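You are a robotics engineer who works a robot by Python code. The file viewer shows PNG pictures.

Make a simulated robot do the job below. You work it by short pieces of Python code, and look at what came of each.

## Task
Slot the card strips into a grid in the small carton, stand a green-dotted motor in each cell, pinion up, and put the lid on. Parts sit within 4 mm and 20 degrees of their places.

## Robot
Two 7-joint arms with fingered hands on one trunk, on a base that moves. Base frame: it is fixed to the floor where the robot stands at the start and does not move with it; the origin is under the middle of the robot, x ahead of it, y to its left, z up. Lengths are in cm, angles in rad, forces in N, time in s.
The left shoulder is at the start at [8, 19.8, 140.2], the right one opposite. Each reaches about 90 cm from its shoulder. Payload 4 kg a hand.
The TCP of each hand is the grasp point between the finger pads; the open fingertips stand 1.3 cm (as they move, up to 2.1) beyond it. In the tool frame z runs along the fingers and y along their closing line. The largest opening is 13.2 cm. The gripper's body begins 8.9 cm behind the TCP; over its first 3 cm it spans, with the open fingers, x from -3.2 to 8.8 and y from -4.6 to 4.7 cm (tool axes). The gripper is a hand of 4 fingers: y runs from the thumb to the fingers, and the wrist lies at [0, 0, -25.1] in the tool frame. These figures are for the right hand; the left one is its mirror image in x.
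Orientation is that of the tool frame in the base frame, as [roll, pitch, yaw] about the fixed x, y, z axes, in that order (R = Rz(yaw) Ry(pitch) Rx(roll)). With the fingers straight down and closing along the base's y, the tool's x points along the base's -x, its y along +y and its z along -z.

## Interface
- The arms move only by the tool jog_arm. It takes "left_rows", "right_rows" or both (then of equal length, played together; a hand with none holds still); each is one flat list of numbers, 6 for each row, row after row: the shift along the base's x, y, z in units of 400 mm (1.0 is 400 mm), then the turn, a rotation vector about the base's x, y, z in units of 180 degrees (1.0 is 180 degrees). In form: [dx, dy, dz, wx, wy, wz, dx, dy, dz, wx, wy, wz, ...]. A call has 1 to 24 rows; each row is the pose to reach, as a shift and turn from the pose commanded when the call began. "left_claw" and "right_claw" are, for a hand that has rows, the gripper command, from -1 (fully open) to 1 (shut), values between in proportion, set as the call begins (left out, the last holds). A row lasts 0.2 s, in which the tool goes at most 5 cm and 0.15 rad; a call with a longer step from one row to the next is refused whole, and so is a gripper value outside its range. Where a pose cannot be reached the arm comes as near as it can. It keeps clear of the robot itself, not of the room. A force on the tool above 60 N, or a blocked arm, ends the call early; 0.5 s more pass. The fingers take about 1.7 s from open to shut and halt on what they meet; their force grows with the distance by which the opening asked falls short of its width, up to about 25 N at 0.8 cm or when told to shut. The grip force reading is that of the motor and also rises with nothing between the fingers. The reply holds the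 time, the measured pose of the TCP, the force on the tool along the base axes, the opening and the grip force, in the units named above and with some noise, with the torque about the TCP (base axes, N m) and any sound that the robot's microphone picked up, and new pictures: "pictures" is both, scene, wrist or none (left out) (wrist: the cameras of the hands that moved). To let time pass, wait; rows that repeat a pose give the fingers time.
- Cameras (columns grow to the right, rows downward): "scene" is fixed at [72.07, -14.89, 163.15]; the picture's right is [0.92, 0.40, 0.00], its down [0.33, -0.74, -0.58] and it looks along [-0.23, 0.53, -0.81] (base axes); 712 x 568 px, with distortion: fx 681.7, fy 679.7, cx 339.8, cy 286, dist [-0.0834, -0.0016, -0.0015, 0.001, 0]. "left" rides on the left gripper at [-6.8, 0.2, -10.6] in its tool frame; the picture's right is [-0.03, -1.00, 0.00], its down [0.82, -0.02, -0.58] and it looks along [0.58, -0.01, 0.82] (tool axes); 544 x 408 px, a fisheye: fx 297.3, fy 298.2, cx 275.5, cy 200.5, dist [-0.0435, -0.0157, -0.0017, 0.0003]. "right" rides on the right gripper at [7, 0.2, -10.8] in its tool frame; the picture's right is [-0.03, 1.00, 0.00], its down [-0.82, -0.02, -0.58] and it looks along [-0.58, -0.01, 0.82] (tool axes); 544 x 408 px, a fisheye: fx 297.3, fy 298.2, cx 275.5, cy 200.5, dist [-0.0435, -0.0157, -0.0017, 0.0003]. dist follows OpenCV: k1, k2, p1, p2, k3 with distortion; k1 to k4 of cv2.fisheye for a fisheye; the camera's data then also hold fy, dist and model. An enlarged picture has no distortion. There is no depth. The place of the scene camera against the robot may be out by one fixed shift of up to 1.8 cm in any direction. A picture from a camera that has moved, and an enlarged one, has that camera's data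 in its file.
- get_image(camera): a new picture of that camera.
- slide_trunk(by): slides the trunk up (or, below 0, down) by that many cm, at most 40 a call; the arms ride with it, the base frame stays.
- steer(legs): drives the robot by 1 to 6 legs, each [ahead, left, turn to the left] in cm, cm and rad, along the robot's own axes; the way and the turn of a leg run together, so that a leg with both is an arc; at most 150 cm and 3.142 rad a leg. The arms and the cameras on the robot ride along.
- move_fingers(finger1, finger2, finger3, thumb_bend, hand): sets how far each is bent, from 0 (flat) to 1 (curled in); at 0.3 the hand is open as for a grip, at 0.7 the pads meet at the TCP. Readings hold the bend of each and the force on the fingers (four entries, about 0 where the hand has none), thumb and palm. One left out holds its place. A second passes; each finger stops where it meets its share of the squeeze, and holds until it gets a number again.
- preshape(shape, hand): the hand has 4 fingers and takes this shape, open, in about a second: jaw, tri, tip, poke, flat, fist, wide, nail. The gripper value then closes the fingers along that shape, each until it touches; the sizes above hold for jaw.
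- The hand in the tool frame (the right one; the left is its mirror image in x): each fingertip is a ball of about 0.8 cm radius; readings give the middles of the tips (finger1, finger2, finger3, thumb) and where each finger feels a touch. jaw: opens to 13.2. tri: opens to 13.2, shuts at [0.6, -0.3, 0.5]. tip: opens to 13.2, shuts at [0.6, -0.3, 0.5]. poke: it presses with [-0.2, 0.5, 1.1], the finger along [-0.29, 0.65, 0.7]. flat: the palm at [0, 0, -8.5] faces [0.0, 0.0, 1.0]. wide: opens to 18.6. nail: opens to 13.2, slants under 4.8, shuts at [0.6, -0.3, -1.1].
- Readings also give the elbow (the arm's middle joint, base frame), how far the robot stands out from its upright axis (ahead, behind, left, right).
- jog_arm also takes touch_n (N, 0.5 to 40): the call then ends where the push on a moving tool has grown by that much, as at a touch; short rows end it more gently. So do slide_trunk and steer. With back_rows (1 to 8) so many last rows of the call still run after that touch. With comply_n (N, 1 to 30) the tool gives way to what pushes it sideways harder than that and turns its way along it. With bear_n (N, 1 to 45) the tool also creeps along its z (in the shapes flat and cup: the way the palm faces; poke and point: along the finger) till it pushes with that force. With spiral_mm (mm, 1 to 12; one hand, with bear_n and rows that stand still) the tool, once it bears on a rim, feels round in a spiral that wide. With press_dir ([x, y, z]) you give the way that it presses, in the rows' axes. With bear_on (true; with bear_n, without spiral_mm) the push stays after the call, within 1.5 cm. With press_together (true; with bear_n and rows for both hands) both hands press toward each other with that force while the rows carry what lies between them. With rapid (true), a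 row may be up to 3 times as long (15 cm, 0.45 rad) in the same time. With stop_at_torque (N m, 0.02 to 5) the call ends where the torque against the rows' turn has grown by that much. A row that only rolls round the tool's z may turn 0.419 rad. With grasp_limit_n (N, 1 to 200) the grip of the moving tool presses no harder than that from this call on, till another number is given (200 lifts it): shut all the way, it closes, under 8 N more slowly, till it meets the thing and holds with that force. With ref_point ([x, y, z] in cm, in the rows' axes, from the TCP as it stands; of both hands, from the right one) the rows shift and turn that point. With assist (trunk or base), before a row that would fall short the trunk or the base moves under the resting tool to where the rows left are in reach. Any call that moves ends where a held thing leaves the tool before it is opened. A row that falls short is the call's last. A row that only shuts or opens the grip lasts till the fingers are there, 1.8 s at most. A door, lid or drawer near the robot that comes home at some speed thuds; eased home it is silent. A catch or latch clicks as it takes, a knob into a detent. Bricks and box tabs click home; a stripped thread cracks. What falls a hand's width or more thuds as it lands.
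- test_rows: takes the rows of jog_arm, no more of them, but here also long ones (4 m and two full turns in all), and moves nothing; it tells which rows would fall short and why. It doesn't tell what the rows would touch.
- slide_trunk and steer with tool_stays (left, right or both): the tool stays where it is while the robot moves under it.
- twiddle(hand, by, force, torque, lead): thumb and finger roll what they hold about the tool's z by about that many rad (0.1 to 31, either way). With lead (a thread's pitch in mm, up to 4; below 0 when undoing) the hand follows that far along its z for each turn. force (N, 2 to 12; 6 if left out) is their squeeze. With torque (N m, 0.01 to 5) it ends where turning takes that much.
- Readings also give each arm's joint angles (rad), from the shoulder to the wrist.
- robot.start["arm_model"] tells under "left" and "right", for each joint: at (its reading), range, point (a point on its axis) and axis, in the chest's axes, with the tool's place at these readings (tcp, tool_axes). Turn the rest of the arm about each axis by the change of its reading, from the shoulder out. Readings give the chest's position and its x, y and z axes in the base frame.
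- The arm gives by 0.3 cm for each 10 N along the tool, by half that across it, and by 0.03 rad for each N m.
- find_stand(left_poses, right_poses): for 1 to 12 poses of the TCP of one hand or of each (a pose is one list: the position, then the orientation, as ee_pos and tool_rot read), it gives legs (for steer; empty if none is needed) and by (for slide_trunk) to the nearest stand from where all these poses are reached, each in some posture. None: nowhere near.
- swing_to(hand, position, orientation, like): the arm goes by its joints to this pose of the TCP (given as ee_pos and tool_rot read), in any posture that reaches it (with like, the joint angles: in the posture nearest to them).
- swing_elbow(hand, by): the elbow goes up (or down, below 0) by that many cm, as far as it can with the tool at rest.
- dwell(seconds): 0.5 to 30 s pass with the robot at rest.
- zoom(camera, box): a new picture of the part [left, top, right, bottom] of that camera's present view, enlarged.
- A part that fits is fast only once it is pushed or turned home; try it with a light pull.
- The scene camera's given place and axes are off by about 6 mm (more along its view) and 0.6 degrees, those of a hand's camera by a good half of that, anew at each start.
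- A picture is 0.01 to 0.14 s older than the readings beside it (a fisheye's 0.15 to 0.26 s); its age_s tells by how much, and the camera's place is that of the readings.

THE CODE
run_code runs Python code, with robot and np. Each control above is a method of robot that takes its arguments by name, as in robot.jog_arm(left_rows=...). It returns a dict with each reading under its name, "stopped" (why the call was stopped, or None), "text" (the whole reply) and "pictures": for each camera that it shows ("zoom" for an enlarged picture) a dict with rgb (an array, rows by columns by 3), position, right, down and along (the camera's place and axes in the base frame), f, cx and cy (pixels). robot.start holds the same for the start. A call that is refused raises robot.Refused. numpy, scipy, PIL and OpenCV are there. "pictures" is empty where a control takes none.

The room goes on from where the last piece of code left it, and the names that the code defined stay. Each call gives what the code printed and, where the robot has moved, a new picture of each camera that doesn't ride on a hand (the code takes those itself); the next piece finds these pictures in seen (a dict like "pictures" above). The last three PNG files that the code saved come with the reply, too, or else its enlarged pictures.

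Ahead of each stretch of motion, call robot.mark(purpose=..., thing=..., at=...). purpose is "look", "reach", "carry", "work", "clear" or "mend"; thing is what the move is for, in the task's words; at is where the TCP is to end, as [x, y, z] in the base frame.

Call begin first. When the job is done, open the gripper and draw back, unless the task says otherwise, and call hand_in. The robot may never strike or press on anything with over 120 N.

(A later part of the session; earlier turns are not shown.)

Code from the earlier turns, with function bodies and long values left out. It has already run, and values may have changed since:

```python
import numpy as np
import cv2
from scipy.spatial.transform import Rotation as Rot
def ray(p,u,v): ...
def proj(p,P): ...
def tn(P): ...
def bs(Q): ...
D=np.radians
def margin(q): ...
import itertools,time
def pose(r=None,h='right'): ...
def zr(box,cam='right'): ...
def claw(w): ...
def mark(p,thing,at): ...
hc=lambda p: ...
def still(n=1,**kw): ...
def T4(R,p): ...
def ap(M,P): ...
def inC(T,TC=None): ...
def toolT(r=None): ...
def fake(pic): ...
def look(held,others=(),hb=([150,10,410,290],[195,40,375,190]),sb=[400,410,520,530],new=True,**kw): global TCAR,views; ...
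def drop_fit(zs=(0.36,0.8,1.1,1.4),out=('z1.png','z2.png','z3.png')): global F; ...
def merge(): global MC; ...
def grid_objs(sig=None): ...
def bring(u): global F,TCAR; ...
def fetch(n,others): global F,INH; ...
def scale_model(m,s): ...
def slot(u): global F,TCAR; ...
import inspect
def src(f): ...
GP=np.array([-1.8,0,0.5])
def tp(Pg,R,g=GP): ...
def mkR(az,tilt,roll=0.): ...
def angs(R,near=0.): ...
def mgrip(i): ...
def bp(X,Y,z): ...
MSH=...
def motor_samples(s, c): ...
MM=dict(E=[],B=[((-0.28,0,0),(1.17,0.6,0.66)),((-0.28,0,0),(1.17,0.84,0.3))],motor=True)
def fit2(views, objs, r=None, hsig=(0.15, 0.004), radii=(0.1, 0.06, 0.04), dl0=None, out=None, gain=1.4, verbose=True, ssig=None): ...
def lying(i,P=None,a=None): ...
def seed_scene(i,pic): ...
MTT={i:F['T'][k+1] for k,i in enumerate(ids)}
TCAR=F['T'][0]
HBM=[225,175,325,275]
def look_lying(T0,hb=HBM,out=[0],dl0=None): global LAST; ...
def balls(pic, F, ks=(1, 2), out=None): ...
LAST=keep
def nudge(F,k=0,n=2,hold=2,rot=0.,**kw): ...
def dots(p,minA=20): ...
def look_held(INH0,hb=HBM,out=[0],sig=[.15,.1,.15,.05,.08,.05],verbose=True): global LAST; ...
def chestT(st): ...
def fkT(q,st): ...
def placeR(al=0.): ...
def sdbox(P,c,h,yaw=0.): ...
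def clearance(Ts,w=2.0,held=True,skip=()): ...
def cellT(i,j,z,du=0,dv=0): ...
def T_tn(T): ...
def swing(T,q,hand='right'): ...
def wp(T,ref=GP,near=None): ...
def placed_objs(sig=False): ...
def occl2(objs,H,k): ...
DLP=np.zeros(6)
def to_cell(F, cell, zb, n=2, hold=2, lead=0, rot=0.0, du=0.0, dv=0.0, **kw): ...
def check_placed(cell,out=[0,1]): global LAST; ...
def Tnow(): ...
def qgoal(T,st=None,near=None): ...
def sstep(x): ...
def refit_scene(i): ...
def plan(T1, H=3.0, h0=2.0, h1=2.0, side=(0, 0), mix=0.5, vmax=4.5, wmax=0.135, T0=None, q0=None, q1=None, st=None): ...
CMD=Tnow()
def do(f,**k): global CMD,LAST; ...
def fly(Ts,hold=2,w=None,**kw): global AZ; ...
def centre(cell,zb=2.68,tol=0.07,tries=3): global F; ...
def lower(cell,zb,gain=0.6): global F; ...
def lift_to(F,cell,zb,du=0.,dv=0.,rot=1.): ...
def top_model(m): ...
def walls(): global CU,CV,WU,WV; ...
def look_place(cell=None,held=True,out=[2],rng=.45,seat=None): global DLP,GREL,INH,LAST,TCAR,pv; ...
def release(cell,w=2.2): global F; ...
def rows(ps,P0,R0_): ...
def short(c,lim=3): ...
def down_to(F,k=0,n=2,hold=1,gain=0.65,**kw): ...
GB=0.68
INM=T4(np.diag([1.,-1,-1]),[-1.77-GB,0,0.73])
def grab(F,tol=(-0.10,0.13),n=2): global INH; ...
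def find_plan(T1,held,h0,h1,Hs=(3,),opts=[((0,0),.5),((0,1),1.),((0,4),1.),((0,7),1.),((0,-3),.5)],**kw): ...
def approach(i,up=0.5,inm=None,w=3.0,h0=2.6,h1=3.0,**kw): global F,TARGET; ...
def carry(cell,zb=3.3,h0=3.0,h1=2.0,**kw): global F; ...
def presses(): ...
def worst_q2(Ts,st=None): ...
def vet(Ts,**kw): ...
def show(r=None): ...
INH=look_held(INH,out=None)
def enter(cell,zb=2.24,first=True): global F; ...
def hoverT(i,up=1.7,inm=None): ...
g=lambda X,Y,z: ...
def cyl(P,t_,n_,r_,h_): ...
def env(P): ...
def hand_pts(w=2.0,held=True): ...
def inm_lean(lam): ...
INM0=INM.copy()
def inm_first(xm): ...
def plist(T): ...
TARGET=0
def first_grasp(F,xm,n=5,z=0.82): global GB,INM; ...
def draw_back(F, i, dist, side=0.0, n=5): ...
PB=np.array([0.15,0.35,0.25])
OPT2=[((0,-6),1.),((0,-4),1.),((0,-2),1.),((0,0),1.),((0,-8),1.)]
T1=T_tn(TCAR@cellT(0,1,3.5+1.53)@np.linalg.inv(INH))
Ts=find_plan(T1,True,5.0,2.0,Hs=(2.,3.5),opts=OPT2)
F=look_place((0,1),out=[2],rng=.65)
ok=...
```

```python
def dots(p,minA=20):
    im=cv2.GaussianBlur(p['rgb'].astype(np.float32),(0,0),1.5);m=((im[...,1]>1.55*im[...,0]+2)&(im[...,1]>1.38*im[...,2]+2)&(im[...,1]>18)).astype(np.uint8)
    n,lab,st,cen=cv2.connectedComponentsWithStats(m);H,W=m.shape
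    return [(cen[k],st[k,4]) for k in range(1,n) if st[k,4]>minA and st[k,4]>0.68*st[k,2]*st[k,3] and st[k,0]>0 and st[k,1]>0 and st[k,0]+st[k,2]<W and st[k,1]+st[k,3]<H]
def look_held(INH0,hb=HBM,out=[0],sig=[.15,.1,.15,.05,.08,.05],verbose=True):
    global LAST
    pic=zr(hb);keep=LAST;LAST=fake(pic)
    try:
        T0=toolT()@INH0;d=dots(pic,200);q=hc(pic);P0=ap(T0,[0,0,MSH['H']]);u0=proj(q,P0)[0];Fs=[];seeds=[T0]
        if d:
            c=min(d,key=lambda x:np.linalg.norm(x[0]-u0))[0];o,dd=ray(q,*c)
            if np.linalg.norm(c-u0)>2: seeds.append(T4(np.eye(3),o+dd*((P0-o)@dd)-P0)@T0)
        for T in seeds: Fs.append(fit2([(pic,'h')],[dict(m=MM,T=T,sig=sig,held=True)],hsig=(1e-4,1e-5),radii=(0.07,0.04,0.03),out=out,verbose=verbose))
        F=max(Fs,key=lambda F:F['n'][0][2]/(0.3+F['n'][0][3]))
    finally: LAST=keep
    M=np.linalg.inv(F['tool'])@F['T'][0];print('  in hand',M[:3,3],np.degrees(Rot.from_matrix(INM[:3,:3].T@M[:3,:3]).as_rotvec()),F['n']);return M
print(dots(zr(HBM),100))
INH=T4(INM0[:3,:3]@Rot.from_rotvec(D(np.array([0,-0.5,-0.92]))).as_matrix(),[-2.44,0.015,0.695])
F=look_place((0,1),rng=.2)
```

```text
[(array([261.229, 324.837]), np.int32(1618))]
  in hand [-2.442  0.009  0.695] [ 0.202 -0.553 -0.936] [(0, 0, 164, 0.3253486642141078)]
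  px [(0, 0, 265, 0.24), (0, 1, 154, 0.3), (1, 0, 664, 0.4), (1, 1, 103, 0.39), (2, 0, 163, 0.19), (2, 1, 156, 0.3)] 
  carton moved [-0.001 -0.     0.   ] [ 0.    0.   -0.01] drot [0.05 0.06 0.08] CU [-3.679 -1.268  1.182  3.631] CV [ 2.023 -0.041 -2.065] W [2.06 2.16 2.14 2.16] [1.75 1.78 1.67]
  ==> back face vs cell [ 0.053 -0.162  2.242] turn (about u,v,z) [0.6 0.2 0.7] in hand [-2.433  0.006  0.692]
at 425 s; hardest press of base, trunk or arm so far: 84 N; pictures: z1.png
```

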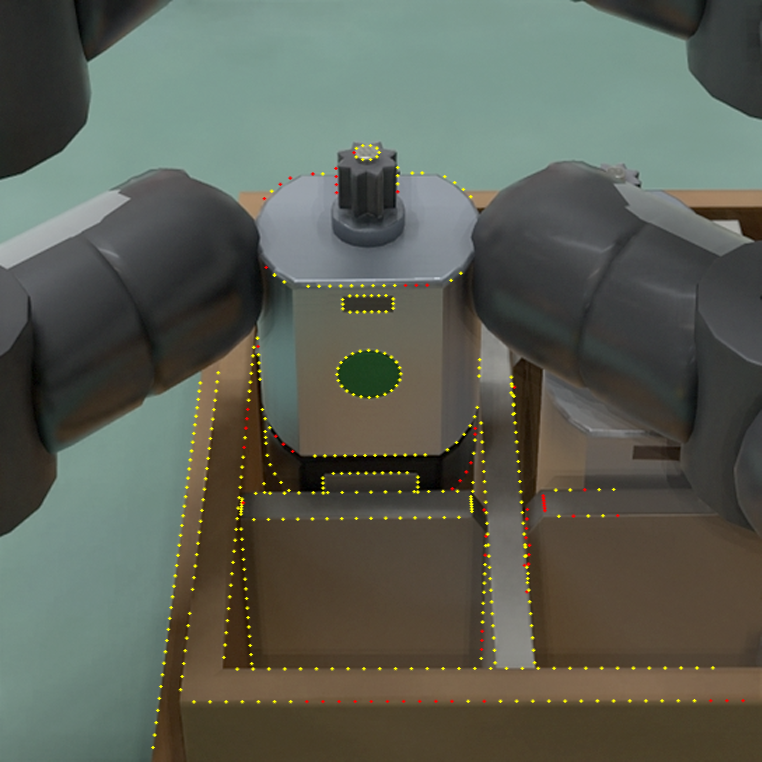

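```python
ok=release((0,1),w=2.05);print(ok)
def hoverT(i,up=1.7,inm=None,off=None):
    T=T_tn(MTT[i]@np.linalg.inv(INM if inm is None else inm));T[:3,3]+=np.array(HOFF if off is None else off)+[0,0,up];return T
HOFF=[-0.3,0.1,0.1]
if ok:
    TARGET=1;print(short(clearance([T_tn(MTT[1]@np.linalg.inv(INM))],2.8,False)))
    approach(1,up=1.9,w=2.8,h1=2.5,opts=OPT2,Hs=(2.5,4))
```

```text
t=425.8 stop None | P [47.89 54.98 86.3 ] ang [ 92.  -89.9  -1. ] F [ 0.  -0.9  1.5] w 2.02 ff [0.0, 0.2, 0.1, 0.0, 0.0, 0.0] q [ 1.53 -0.1   1.08  0.26  2.21 -2.02  0.32] []
  px [(0, 0, 315, 0.23), (0, 1, 103, 0.47), (1, 0, 708, 0.39), (1, 1, 87, 0.35), (2, 0, 206, 0.13), (2, 1, 102, 0.42)] 
  carton moved [ 0.    -0.001  0.   ] [0.   0.   0.04] drot [0.06 0.1  0.02] CU [-3.67  -1.26   1.181  3.631] CV [ 2.023 -0.026 -2.049] W [2.08 2.14 2.14 2.16] [1.75 1.74 1.7 ]
  ==> back face vs cell [ 0.097 -0.146  0.519] turn (about u,v,z) [-1.1 -0.1 -1.1] in hand 
True
{'table': (0.0, 0), 'plate': (0.6, 0)}
  worst q2 -0.11  rows 36 no ik [] margin 0.34 clear(mid) {'table': (4.8, 0), 'wall': (5.4, 25), 'poster': (-1.6, 18), 'carton': (2.5, 2), 'lid': (2.4, 28), 'plate': (4.4, 30), 'g2': (4.6, 8), 'g3': (4.9, 5), 'g4': (5.0, 23), 'm2': (5.4, 21), 'm3': (4.4, 21)} top z 90 | every row is in reach False
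  worst q2 -0.07  rows 36 no ik [] margin 0.34 clear(mid) {'table': (4.8, 0), 'wall': (4.4, 25), 'poster': (-3.0, 18), 'carton': (2.3, 1), 'lid': (2.4, 28), 'plate': (4.4, 30), 'g2': (4.6, 7), 'g3': (4.8, 4), 'g4': (4.7, 25), 'm2': (4.9, 21), 'm3': (4.5, 21)} top z 90 | every row is in reach False
  worst q2 -0.05  rows 36 no ik [] margin 0.34 clear(mid) {'table': (4.8, 0), 'wall': (3.3, 24), 'poster': (-4.1, 18), 'carton': (2.0, 1), 'lid': (2.4, 28), 'plate': (4.5, 30), 'g2': (4.6, 7), 'g3': (4.8, 4), 'g4': (4.3, 24), 'm2': (4.8, 22), 'm3': (4.6, 20)} top z 90 | every row is in reach False
  worst q2 -0.01  rows 36 no ik [] margin 0.34 clear(mid) {'table': (4.8, 0), 'wall': (2.1, 24), 'poster': (-5.3, 16), 'carton': (1.8, 1), 'lid': (2.4, 28), 'plate': (4.5, 30), 'g2': (4.7, 6), 'g3': (4.8, 4), 'g4': (4.1, 24), 'm2': (4.4, 22), 'm3': (5.1, 20)} top z 90 | every row is in reach False
  worst q2 -0.17  rows 36 no ik [] margin 0.28 clear(mid) {'table': (4.8, 0), 'poster': (-0.9, 19), 'carton': (2.5, 2), 'lid': (2.4, 28), 'plate': (4.3, 30), 'g2': (4.8, 8), 'g3': (5.1, 5), 'g4': (5.5, 24), 'm3': (4.5, 21)} top z 90 | every row is in reach False
  worst q2 -0.12  rows 36 no ik [] margin 0.30 clear(mid) {'table': (5.1, 30), 'wall': (5.4, 25), 'poster': (-1.3, 19), 'carton': (3.1, 1), 'lid': (3.0, 29), 'plate': (4.5, 30), 'g2': (5.9, 7), 'g3': (5.9, 4), 'm3': (5.7, 21)} top z 91 | every row is in reach False
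  worst q2 -0.08  rows 37 no ik [] margin 0.34 clear(mid) {'table': (5.0, 31), 'wall': (4.4, 25), 'poster': (-2.7, 19), 'carton': (2.9, 1), 'lid': (3.0, 29), 'plate': (4.5, 31), 'g2': (5.8, 7), 'g3': (5.8, 4), 'g4': (5.6, 25), 'm3': (5.8, 21)} top z 91 | every row is in reach False
  worst q2 -0.06  rows 37 no ik [] margin 0.34 clear(mid) {'table': (5.0, 31), 'wall': (3.3, 25), 'poster': (-3.6, 18), 'carton': (2.7, 1), 'lid': (3.0, 29), 'plate': (4.5, 31), 'g2': (5.8, 7), 'g3': (5.8, 4), 'g4': (5.3, 25), 'm2': (5.9, 23), 'm3': (5.9, 21)} top z 91 | every row is in reach False
  worst q2 -0.03  rows 37 no ik [] margin 0.34 clear(mid) {'table': (5.0, 31), 'wall': (2.1, 24), 'poster': (-5.0, 17), 'carton': (2.5, 1), 'lid': (3.0, 30), 'plate': (4.6, 31), 'g2': (5.9, 6), 'g3': (5.8, 4), 'g4': (5.1, 25), 'm2': (5.6, 23)} top z 91 | every row is in reach False
  worst q2 -0.17  rows 36 no ik [] margin 0.24 clear(mid) {'table': (5.1, 30), 'poster': (-0.2, 19), 'carton': (3.3, 2), 'lid': (3.0, 28), 'plate': (4.5, 30), 'm3': (5.8, 21)} top z 91 | every row is in reach False
Traceback (most recent call last):
  File "code129", line 7, in <module>
    approach(1,up=1.9,w=2.8,h1=2.5,opts=OPT2,Hs=(2.5,4))
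    ~~~~~~~~^^^^^^^^^^^^^^^^^^^^^^^^^^^^^^^^^^^^^^^^^^^^
  File "code107", line 9, in approach
    TARGET=i;T1=hoverT(i,up,inm);Ts=find_plan(T1,False,h0,h1,**kw)
                                    ~~~~~~~~~^^^^^^^^^^^^^^^^^^^^^
  File "code107", line 6, in find_plan
    raise RuntimeError('no path')
RuntimeError: no path
at 426 s; hardest press of base, trunk or arm so far: 84 N; pictures: scene, z1.png
```

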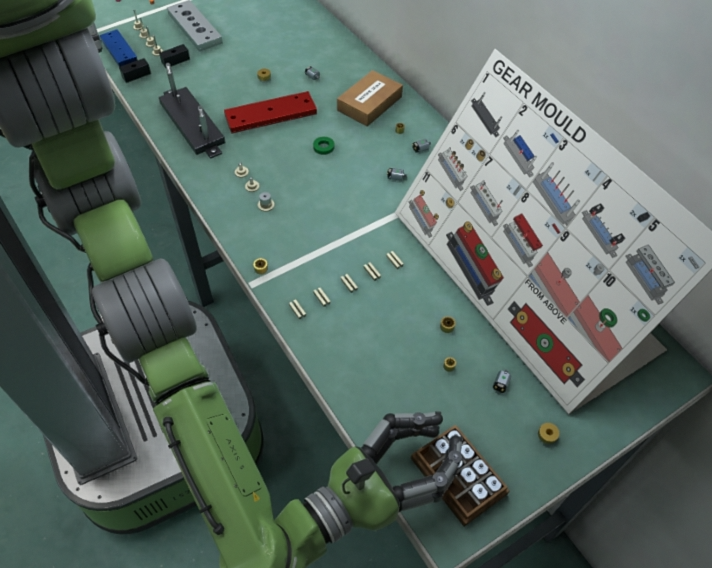

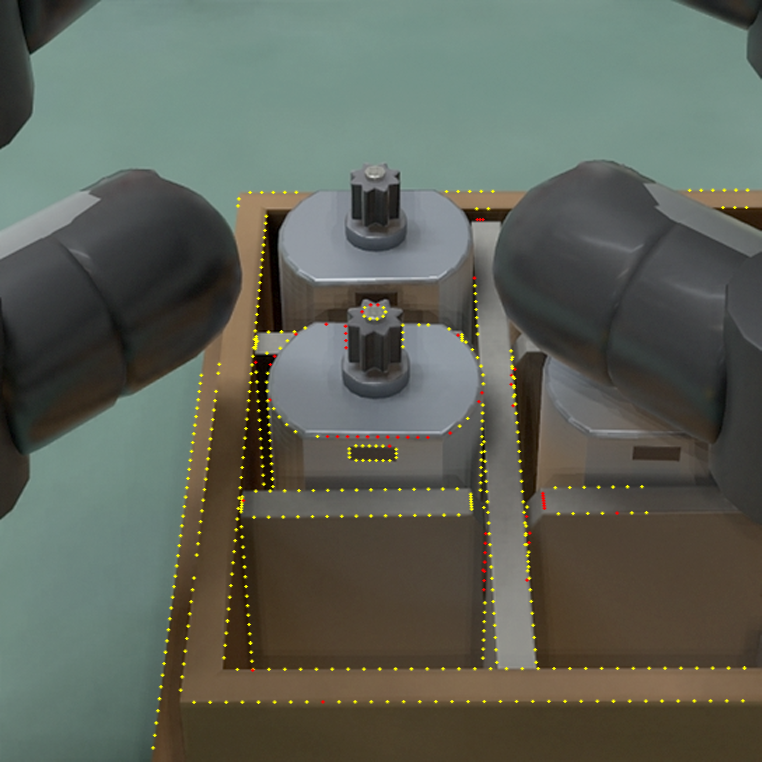

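```python
def find_plan(T1,held,h0,h1,Hs=(2.5,4),opts=None,sides=range(-20,9,2),**kw):
    c=[]
    for H in Hs:
        for sd_ in sides:
            Ts=plan(T1,H=H,h0=h0,h1=h1,T0=CMD,wmax=0.145,side=(0,sd_),mix=1.,**kw);cm=clearance(Ts[2:-3],2.5,held)
            if cm.get('table',(9,))[0]<2.2 or cm.get('poster',(9,))[0]<2.3 or any(v[0]<1.3 for v in cm.values()): continue
            qs=[qgoal(T) for T in Ts]
            if any(q is None for q in qs): continue
            w=worst_q2(Ts)
            if w<-0.5: continue
            L=sum(np.linalg.norm(ap(b,GP)-ap(a,GP)) for a,b in zip(Ts,Ts[1:]));mg=min(margin(q) for q in qs)
            c.append((L*0.1-20*min(mg,0.3)-min(cm.get('poster',(6,))[0],4)*0.5-4*min(w,-0.35),H,sd_,Ts))
        for s_c,H_,sd_,Ts in sorted(c,key=lambda x:x[0])[:4]:
            print('  H',H_,'side',sd_,end='')
            if vet(Ts,held=held,T0=CMD): return Ts
    raise RuntimeError('no path')
approach(1,up=1.9,w=2.8,h1=2.5)
```

```text
H 2.5 side -14  worst q2 -0.42  rows 36 no ik [] margin 0.10 clear(mid) {'table': (4.9, 30), 'poster': (3.5, 20), 'carton': (3.4, 0), 'lid': (2.4, 28), 'plate': (4.1, 30), 'holders': (5.8, 14), 'ring': (5.5, 25), 'm3': (5.4, 20)} top z 90 | every row is in reach True
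t=430.2 stop None | P [11.3  69.17 89.35] ang [-106.    -5.1  -40.5] F [0. 0. 0.] w 2.82 ff [0.0, 0.1, 0.0, 0.1, 0.0, 0.0] q [ 0.45 -0.37  1.47  0.77  1.97 -2.78 -0.34] []
t=434.9 stop None | P [-25.    81.56  83.48] ang [11.3  0.1  0.1] F [ 0.1 -0.2 -0.5] w 2.82 ff [0.0, 0.1, 0.1, 0.0, 0.1, 0.1] q [-0.65  0.83  0.2   0.74  0.77 -2.19 -2.  ] []
  fit (view,obj,n,median px): [(0, 0, 217, 0.32)]
  motor in tool [-2.368 -0.078  2.708] [179.95   0.19  -0.08] true-reading [ 0.193 -0.215 -0.102] dl [ 0.037 -0.324  0.3  ] [0.023 0.219 0.   ]
  commanded-true [-0.245  0.198  0.03 ]
at 435 s; hardest press of base, trunk or arm so far: 84 N; pictures: scene, 665_zoom.png
```

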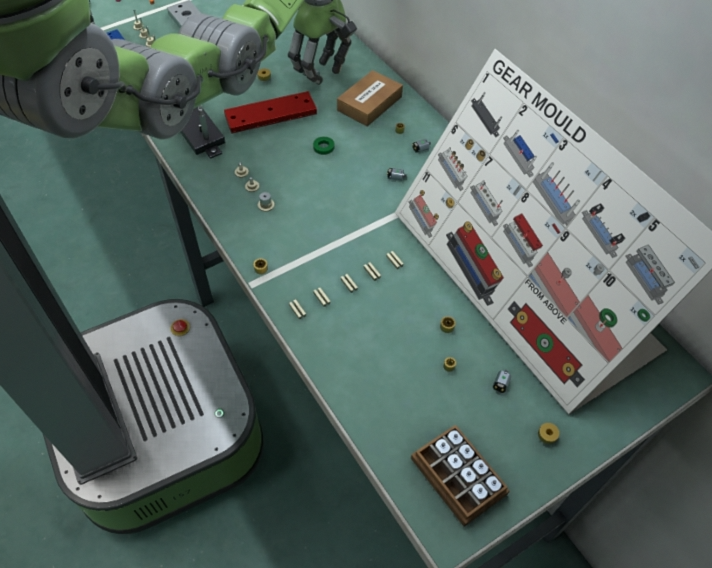

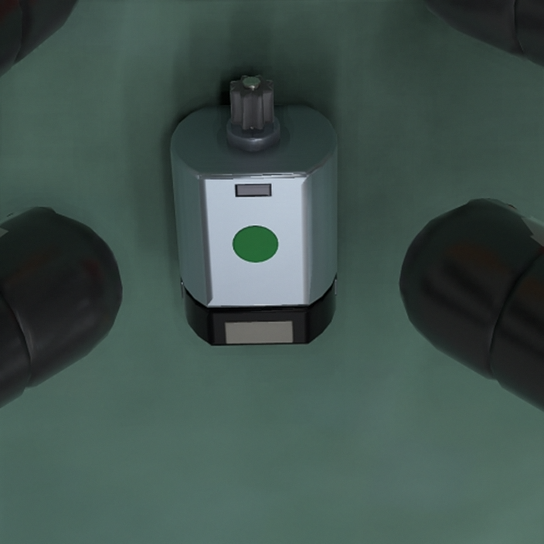

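```python
F['tool']=T4(np.eye(3),[0,0,-0.12])@F['tool']
grab(F,n=4)
PB=np.array([0.33,0.1,0.12]);DU=0.025
carry((0,2),zb=3.4,h0=3.5)
```

```text
correction [ 0.038  0.061 -1.855] [0. 0. 0.]
t=436.2 stop None | P [-25.14  81.56  81.48] ang [11.3  0.1  0.1] F [ 0.2 -0.1 -0.1] w 2.82 ff [0.1, 0.0, 0.0, 0.0, 0.0, 0.1] q [-0.65  0.84  0.15  0.72  0.73 -2.12 -2.05] []
  fit (view,obj,n,median px): [(0, 0, 217, 0.35)]
  motor in tool [-2.286 -0.088  0.774] [179.99   0.22  -0.1 ] true-reading [ 0.253 -0.241 -0.036] dl [-0.066 -0.207  0.144] [0.118 0.28  0.   ]
  nudge [ 0.143  0.12  -0.042]
t=436.9 stop None | P [-24.92  81.77  81.48] ang [11.3  0.1  0.1] F [0.4 0.5 0.5] w 2.82 ff [0.5, 0.0, 0.0, 0.0, 0.0, 0.0] q [-0.64  0.84  0.15  0.71  0.72 -2.11 -2.05] []
  fit (view,obj,n,median px): [(0, 0, 216, 0.39)]
  motor in tool [-2.498  0.013  0.725] [179.94   0.24  -0.09] true-reading [ 0.221 -0.309 -0.087] dl [-0.058 -0.269  0.163] [0.11 0.31 0.  ]
t=442.5 stop None | P [-24.92  81.77  81.48] ang [11.3  0.1  0.1] F [-0.1  1.   0.3] w 1.35 ff [0.0, 3.2, 3.3, 0.1, 0.0, 0.0] q [-0.64  0.84  0.15  0.72  0.72 -2.11 -2.05] []
  fit (view,obj,n,median px): [(0, 0, 185, 0.44)]
  fit (view,obj,n,median px): [(0, 0, 184, 0.43)]
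  in hand [-2.514  0.004  0.736] [-0.169 -0.248 -0.005] [(0, 0, 185, 0.4350458268186128)]
  H 2.5 side -14  worst q2 -0.42  rows 37 no ik [] margin 0.09 clear(mid) {'table': (4.1, 0), 'poster': (2.9, 10), 'carton': (2.0, 31), 'lid': (1.5, 1), 'plate': (3.7, 0), 'holders': (5.6, 15), 'g3': (5.6, 25), 'ring': (4.9, 4), 'm3': (4.8, 9)} top z 91 | every row is in reach True
t=449.5 stop None | P [19.14 66.37 89.43] ang [-139.4  -20.9  -44. ] F [-0.1  0.7  0.2] w 1.34 ff [0.1, 2.5, 2.8, 0.1, 0.0, 0.0] q [ 0.73 -0.42  1.61  0.55  1.98 -2.7  -0.25] []
t=454.1 stop None | P [47.93 52.97 87.49] ang [ 92.7 -89.8   0.2] F [ 0.6 -0.1 -0.2] w 1.34 ff [0.1, 2.7, 2.6, 0.0, 0.0, 0.0] q [ 1.58 -0.09  1.24  0.03  2.23 -2.09  0.31] []
  in hand [-2.474 -0.003  0.745] [-0.202 -2.761 -0.167] [(0, 0, 183, 0.3397096036802117)]
  px [(0, 0, 242, 0.45), (0, 1, 182, 0.49), (1, 0, 630, 0.35), (1, 1, 83, 0.42), (2, 0, 186, 0.1), (2, 1, 184, 0.37)] 
  carton moved [ 0.002 -0.     0.   ] [ 0.    0.   -0.03] drot [-0.1  -0.04  0.  ] CU [-3.669 -1.26   1.178  3.63 ] CV [ 2.022 -0.024 -2.047] W [2.08 2.13 2.14 2.16] [1.76 1.74 1.71]
  ==> back face vs cell [-0.013 -0.08   3.344] turn (about u,v,z) [2.5 0.5 0.2] in hand [-2.485 -0.002  0.751]
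  commanded-true [0.297 0.258 0.207]
at 456 s; hardest press of base, trunk or arm so far: 84 N; pictures: scene, z1.png
```

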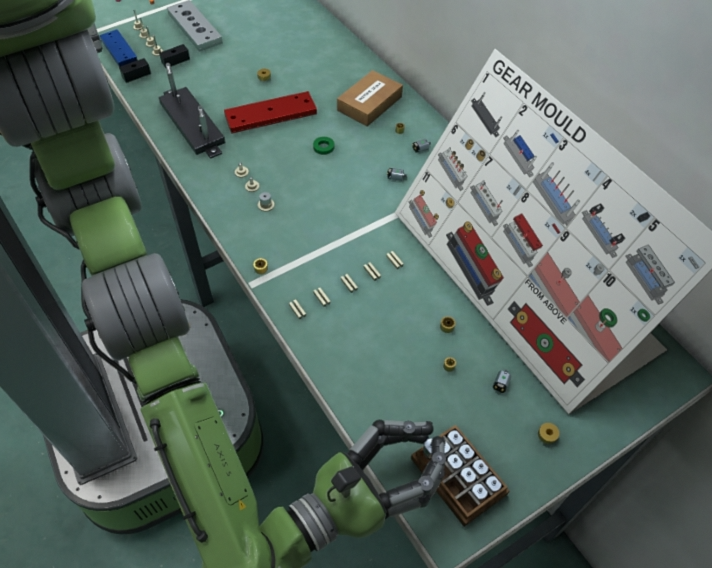

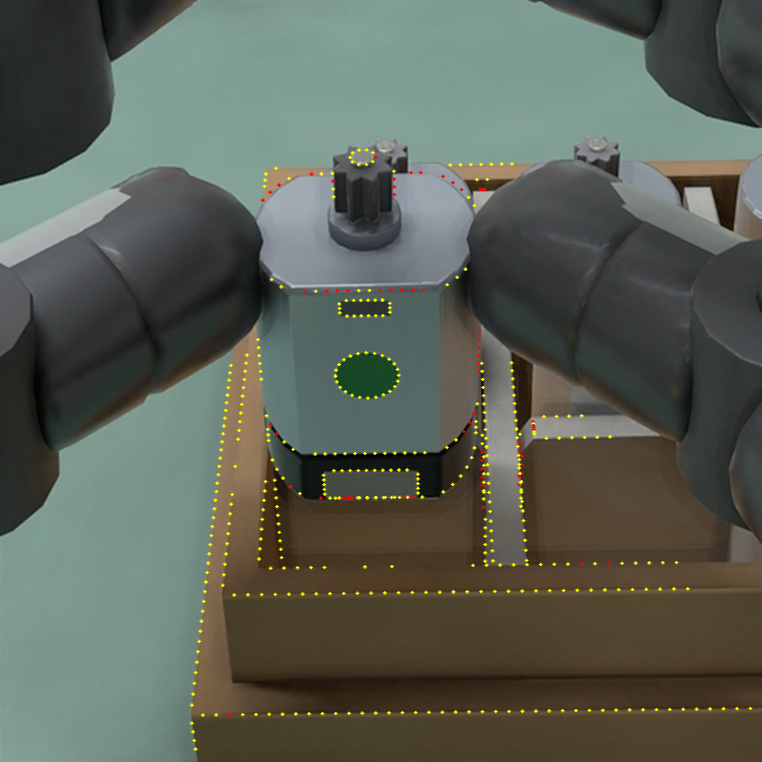

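```python
exec(inspect.getsource(enter).replace("abs(F['e']).max()>2 ","abs(F['e']).max()>3.5 ").replace("abs(F['e']).max()<3 ","abs(F['e']).max()<4.5 "))
DU,DV=0.03,0.02
ok=enter((0,2),zb=2.2);print(ok)
if ok: ok=release((0,2),w=2.05);print(ok)
```

```text
t=459.1 stop None | P [48.01 53.07 86.87] ang [ 92.6 -89.8   0.2] F [-1.  -1.5 -0.1] w 1.34 ff [0.1, 2.7, 2.7, 0.0, 0.0, 0.1] q [ 1.58 -0.08  1.19  0.08  2.23 -2.08  0.33] []
  in hand [-2.498 -0.008  0.768] [ 0.107 -2.562 -0.173] [(0, 0, 182, 0.33631320483542276)]
  px [(0, 0, 252, 0.59), (0, 1, 177, 0.64), (1, 0, 641, 0.35), (1, 1, 84, 0.44), (2, 0, 203, 0.13), (2, 1, 183, 0.4)] 
  carton moved [-0.     0.001  0.   ] [0. 0. 0.] drot [-0.09  0.1   0.04] CU [-3.667 -1.259  1.179  3.63 ] CV [ 2.022 -0.025 -2.047] W [2.09 2.13 2.14 2.16] [1.76 1.74 1.71]
  ==> back face vs cell [0.071 0.003 2.715] turn (about u,v,z) [2.5 0.6 0.7] in hand [-2.495 -0.004  0.753]
t=462.8 stop None | P [48.03 53.07 86.39] ang [ 92.5 -89.8   0.2] F [ 0.  -0.4 -0.2] w 1.34 ff [0.0, 2.8, 2.7, 0.0, 0.0, 0.0] q [ 1.57 -0.09  1.14  0.16  2.23 -2.08  0.35] []
  in hand [-2.579 -0.002  0.867] [-0.161 -2.369  0.42 ] [(0, 0, 142, 0.43454910409324365)]
  px [(0, 0, 247, 0.33), (0, 1, 165, 0.38), (1, 0, 645, 0.34), (1, 1, 48, 0.96), (2, 0, 232, 0.26), (2, 1, 149, 0.48)] 
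  carton moved [0.    0.003 0.   ] [ 0.  0. -0.] drot [ 0.17  0.13 -0.04] CU [-3.67  -1.263  1.174  3.627] CV [ 2.026 -0.005 -2.031] W [2.08 2.13 2.14 2.17] [1.75 1.71 1.74]
  ==> back face vs cell [0.038 0.245 2.12 ] turn (about u,v,z) [ 1.6 -0.   0.1] in hand [-2.618 -0.003  0.894]
False
at 464 s; hardest press of base, trunk or arm so far: 84 N; pictures: scene, z1.png
```

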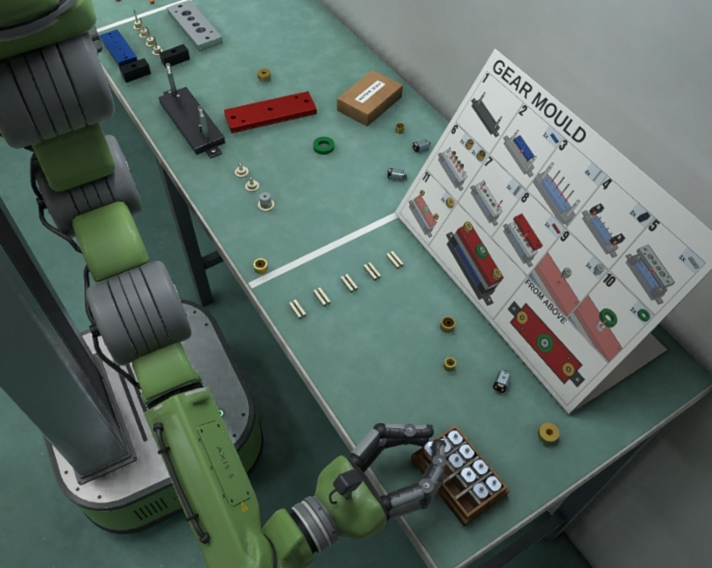

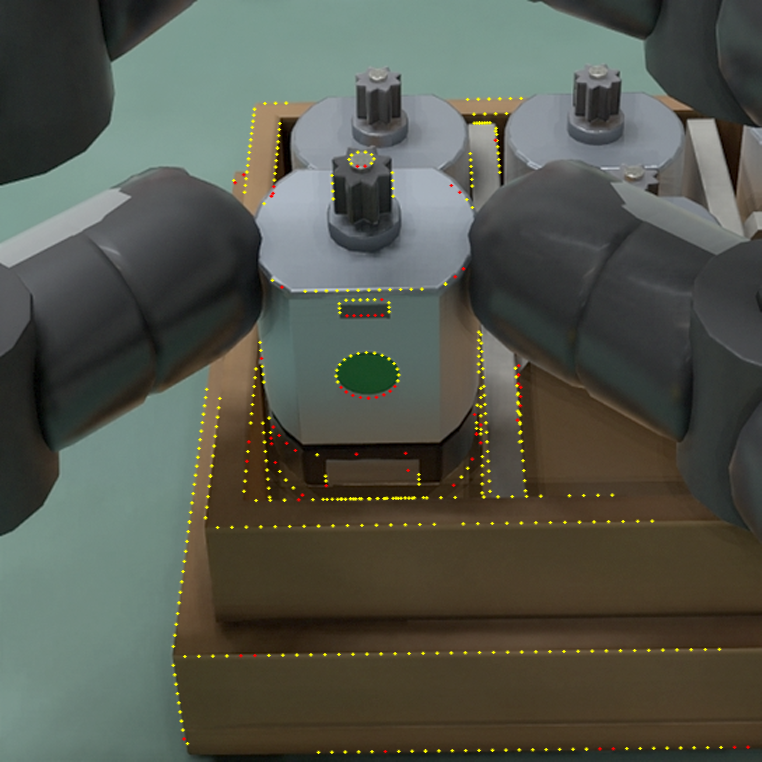

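```python
def pivot(M,deg): 
    Pv=T4(np.eye(3),[-1.78,0,0.65]);return Pv@T4(Rot.from_euler('y',D(deg)).as_matrix(),[0,0,0])@np.linalg.inv(Pv)@M
M0=T4(INM0[:3,:3]@Rot.from_rotvec(D(np.array([0,-2.56,-0.17]))).as_matrix(),[-2.495,-0.004,0.755])
for a in (3,6,9): M=look_held(pivot(M0,a),verbose=False)
INH=look_held(pivot(M0,6),verbose=False)
F=look_place((0,2),rng=.2,out=[2,1]);print(LAST['right_mean force'])
```

```text
in hand [-2.437 -0.002  0.795] [-0.052 -7.341  0.258] [(0, 0, 181, 0.43500523311038225)]
  in hand [-2.439 -0.002  0.796] [-0.044 -7.313  0.27 ] [(0, 0, 180, 0.46568188436663976)]
  in hand [-2.437 -0.002  0.796] [-0.049 -7.448  0.26 ] [(0, 0, 181, 0.41500692508584003)]
  in hand [-2.439 -0.002  0.797] [ 0.005 -7.318  0.279] [(0, 0, 179, 0.4545555994962307)]
  in hand [-2.434 -0.002  0.792] [-0.018 -7.392  0.269] [(0, 0, 181, 0.45021551312756525)]
  px [(0, 0, 246, 0.32), (0, 1, 180, 0.39), (1, 0, 646, 0.35), (1, 1, 62, 0.73), (2, 0, 233, 0.29), (2, 1, 181, 0.5)] 
  carton moved [ 0.    -0.001  0.   ] [0.   0.   0.01] drot [ 0.2   0.13 -0.04] CU [-3.671 -1.264  1.173  3.626] CV [ 2.027  0.007 -2.02 ] W [2.08 2.14 2.14 2.17] [1.75 1.69 1.76]
  ==> back face vs cell [0.034 0.339 2.25 ] turn (about u,v,z) [6.9 0.1 0.3] in hand [-2.493 -0.005  0.854]
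[-0.31, -0.75, 0.42]
at 471 s; hardest press of base, trunk or arm so far: 84 N; pictures: z2.png, z1.png
```

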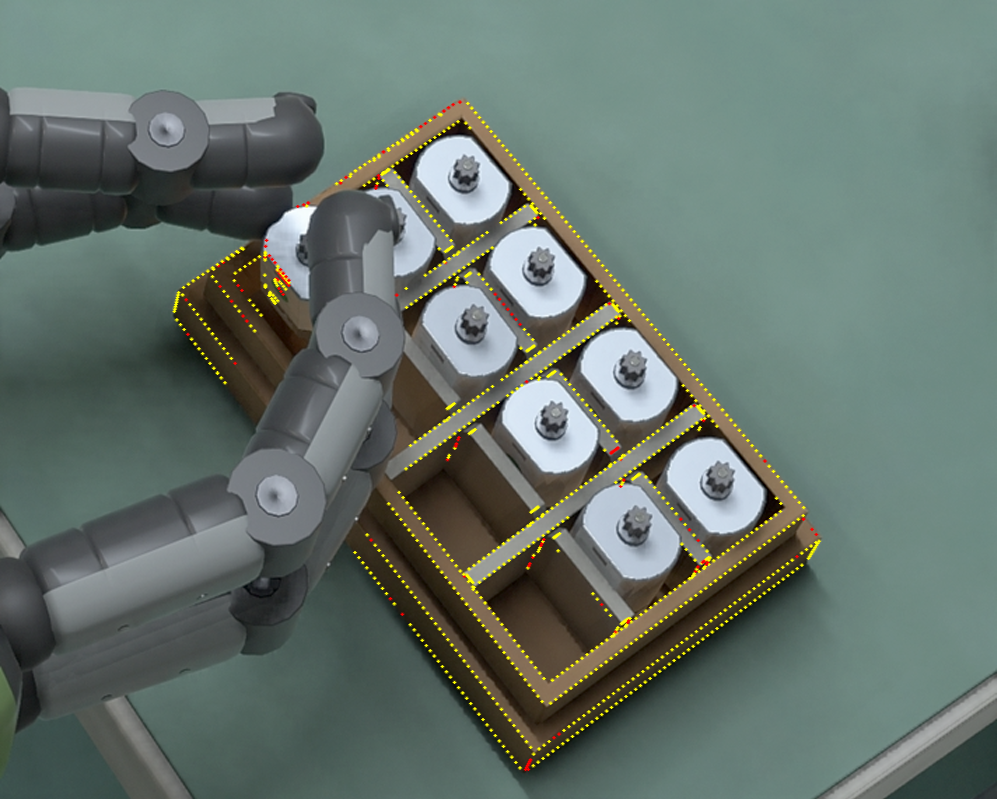

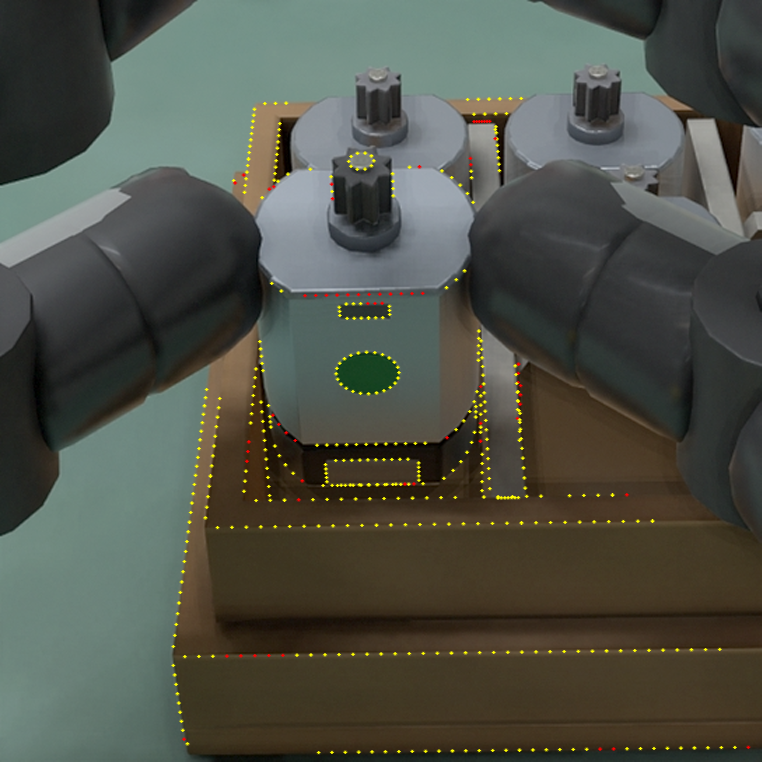

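```python
mark('mend','green-dotted motor',pose()[0]+[0,-.1,.2])
F['e'][1:]=0;F['e'][0]=5.5
lift_to(F,(0,2),2.47,du=0.03,dv=0.04);INH=look_held(INH,verbose=False);F=look_place((0,2),rng=.35)
```

```text
t=472.7 stop None | P [47.98 53.13 86.63] ang [ 92.3 -84.1   0.2] F [-0.2 -0.9 -0.5] w 1.34 ff [0.1, 2.6, 2.6, 0.0, 0.0, 0.0] q [ 1.57 -0.16  1.19  0.29  2.12 -2.04  0.42] []
  in hand [-2.479 -0.003  0.794] [-0.121 -5.19   0.012] [(0, 0, 180, 0.4189223240855894)]
  in hand [-2.472 -0.004  0.785] [-0.155 -5.084 -0.111] [(0, 0, 179, 0.38022788222491116)]
  px [(0, 0, 255, 0.19), (0, 1, 183, 0.27), (1, 0, 651, 0.34), (1, 1, 111, 0.66), (2, 0, 252, 0.32), (2, 1, 183, 0.3)] 
  carton moved [-0.    -0.005  0.   ] [0. 0. 0.] drot [ 0.33  0.1  -0.02] CU [-3.672 -1.264  1.174  3.626] CV [ 2.026 -0.018 -2.044] W [2.08 2.14 2.13 2.17] [1.75 1.74 1.71]
  ==> back face vs cell [ 0.009 -0.084  2.446] turn (about u,v,z) [-0.3  0.6  0.1] in hand [-2.429 -0.008  0.752]
at 476 s; hardest press of base, trunk or arm so far: 84 N; pictures: scene, z1.png
```

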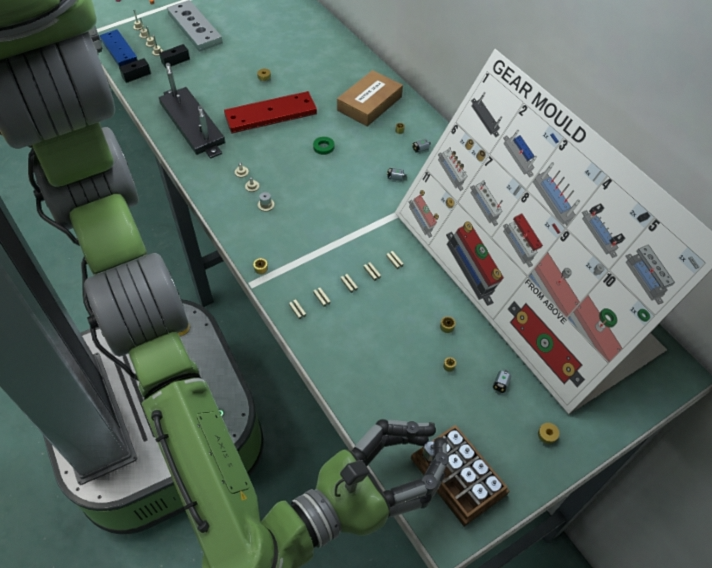

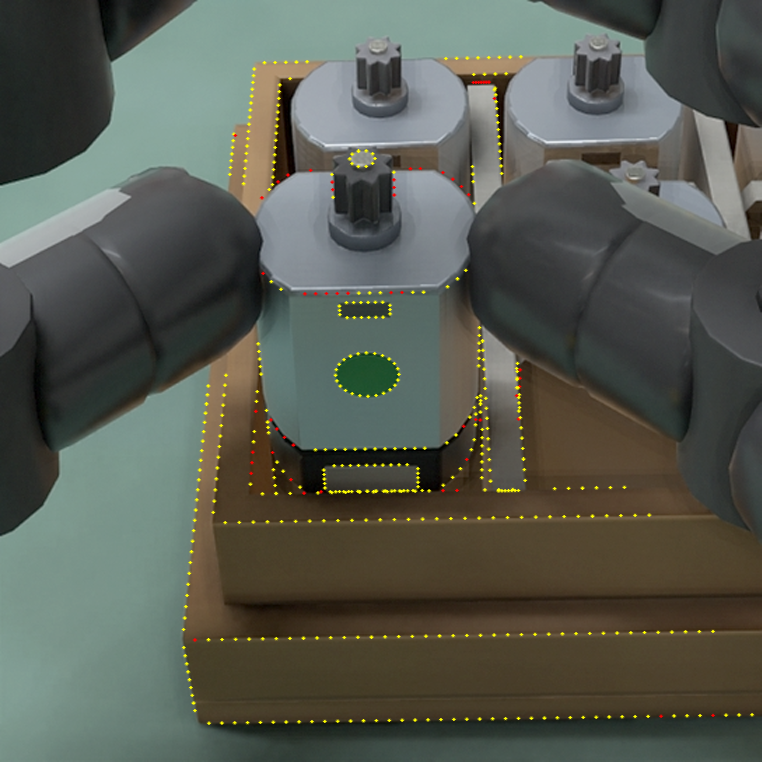

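```python
mark('carry','green-dotted motor',pose()[0]-[0,0,.3])
to_cell(F,(0,2),2.15,n=2,hold=2,du=F['b'][0],dv=F['b'][1]+0.02);F=look_place((0,2),rng=.25)
ok=F['b'][2]<2.33 and abs(F['e']).max()<3 and abs(F['b'][:2]).max()<0.19;print(ok)
if ok: ok=release((0,2),w=2.05);print(ok)
```

```text
t=476.6 stop None | P [47.91 53.2  86.43] ang [ 92.6 -84.1   0.3] F [-0.2  0.6 -0.5] w 1.34 ff [0.1, 2.8, 2.7, 0.0, 0.0, 0.0] q [ 1.57 -0.16  1.18  0.28  2.12 -2.04  0.41] []
  in hand [-2.453 -0.002  0.747] [-0.24  -4.196 -0.098] [(0, 0, 156, 0.35432386788110487)]
  px [(0, 0, 252, 0.52), (0, 1, 151, 0.51), (1, 0, 648, 0.35), (1, 1, 95, 0.38), (2, 0, 246, 0.26), (2, 1, 151, 0.39)] 
  carton moved [-0.001  0.001  0.   ] [0. 0. 0.] drot [ 0.2   0.09 -0.16] CU [-3.672 -1.263  1.175  3.626] CV [ 2.026 -0.018 -2.044] W [2.08 2.14 2.13 2.17] [1.75 1.74 1.71]
  ==> back face vs cell [-0.028 -0.079  2.154] turn (about u,v,z) [-1.2  0.5  0.3] in hand [-2.445  0.007  0.745]
True
t=478.8 stop None | P [47.9  53.19 86.44] ang [ 92.3 -84.2   0.2] F [ 0.3 -0.1 -1. ] w 2.06 ff [0.0, 0.1, 0.0, 0.0, 0.0, 0.0] q [ 1.57 -0.16  1.18  0.28  2.12 -2.04  0.41] []
  px [(0, 0, 296, 0.28), (0, 1, 110, 0.41), (1, 0, 731, 0.41), (1, 1, 100, 0.5), (2, 0, 294, 0.18), (2, 1, 108, 0.4)] 
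  carton moved [-0.    -0.003  0.   ] [0.   0.   0.03] drot [-0.32  0.08 -0.05] CU [-3.668 -1.26   1.174  3.627] CV [ 2.028 -0.014 -2.042] W [2.08 2.13 2.14 2.17] [1.74 1.74 1.72]
  ==> back face vs cell [ 0.006 -0.024  0.563] turn (about u,v,z) [-1.1  0.   4.9] in hand 
True
at 479 s; hardest press of base, trunk or arm so far: 84 N; pictures: scene, z1.png
```

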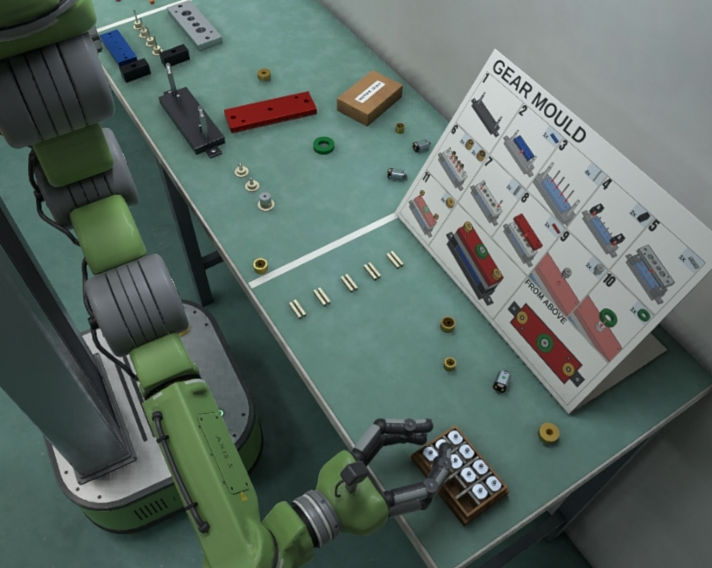

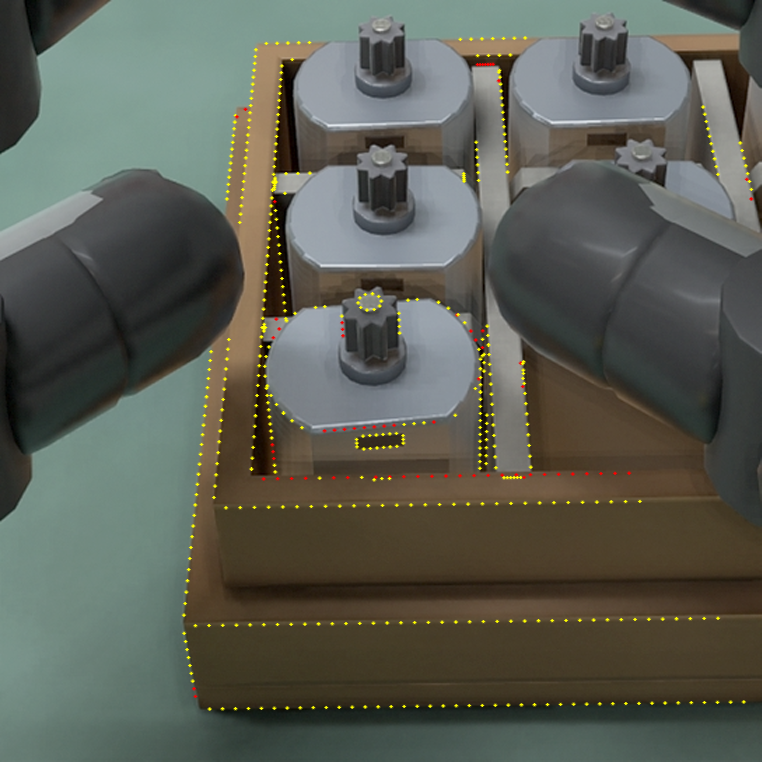

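```python
def approach_first(i,xm,up=0.8,w=3.0,h1=3.0,**kw):
    global F,TARGET
    TARGET=i;T1=hoverT(i,up,inm_first(xm));print(short(clearance([T1],w,False)));Ts=find_plan(T1,False,2.6,h1,**kw)
    mark('reach','green-dotted motor',T1[:3,3]-[0,0,up]);fly(Ts,w=w)
    F=look_lying(MTT[i],hb=[215,85,335,205],out=None);print('  commanded-true',CMD[:3,3]-tn(F['tool'][:3,3]))
HOFF=[0.1,0.2,0.15]
approach_first(11,0.)
```

```text
{'table': (1.0, 0), 'g3': (2.5, 0), 'n1': (2.8, 0)}
  H 2.5 side 0  worst q2 0.14  rows 16 no ik [] margin 0.29 clear(mid) {'table': (4.6, 10), 'poster': (5.8, 10), 'carton': (3.5, 0), 'g3': (5.0, 10), 'n1': (5.6, 10)} top z 90 | every row is in reach True
t=482.5 stop None | P [44.72 67.82 82.29] ang [121.6   0.1   0.1] F [0.7 0.2 0.1] w 3.01 ff [0.0, 0.0, 0.0, 0.0, 0.0, 0.0] q [ 0.73  0.27  1.06  0.41  0.76 -2.17  0.97] []
  fit (view,obj,n,median px): [(0, 0, 214, 0.33)]
  motor in tool [1.682 0.104 1.586] [179.84   0.36  -0.24] true-reading [-0.166 -0.29  -0.021] dl [-0.232 -0.363  0.094] [-0.317  0.114  0.   ]
  commanded-true [0.248 0.152 0.113]
at 483 s; hardest press of base, trunk or arm so far: 84 N; pictures: scene, 719_zoom.png
```

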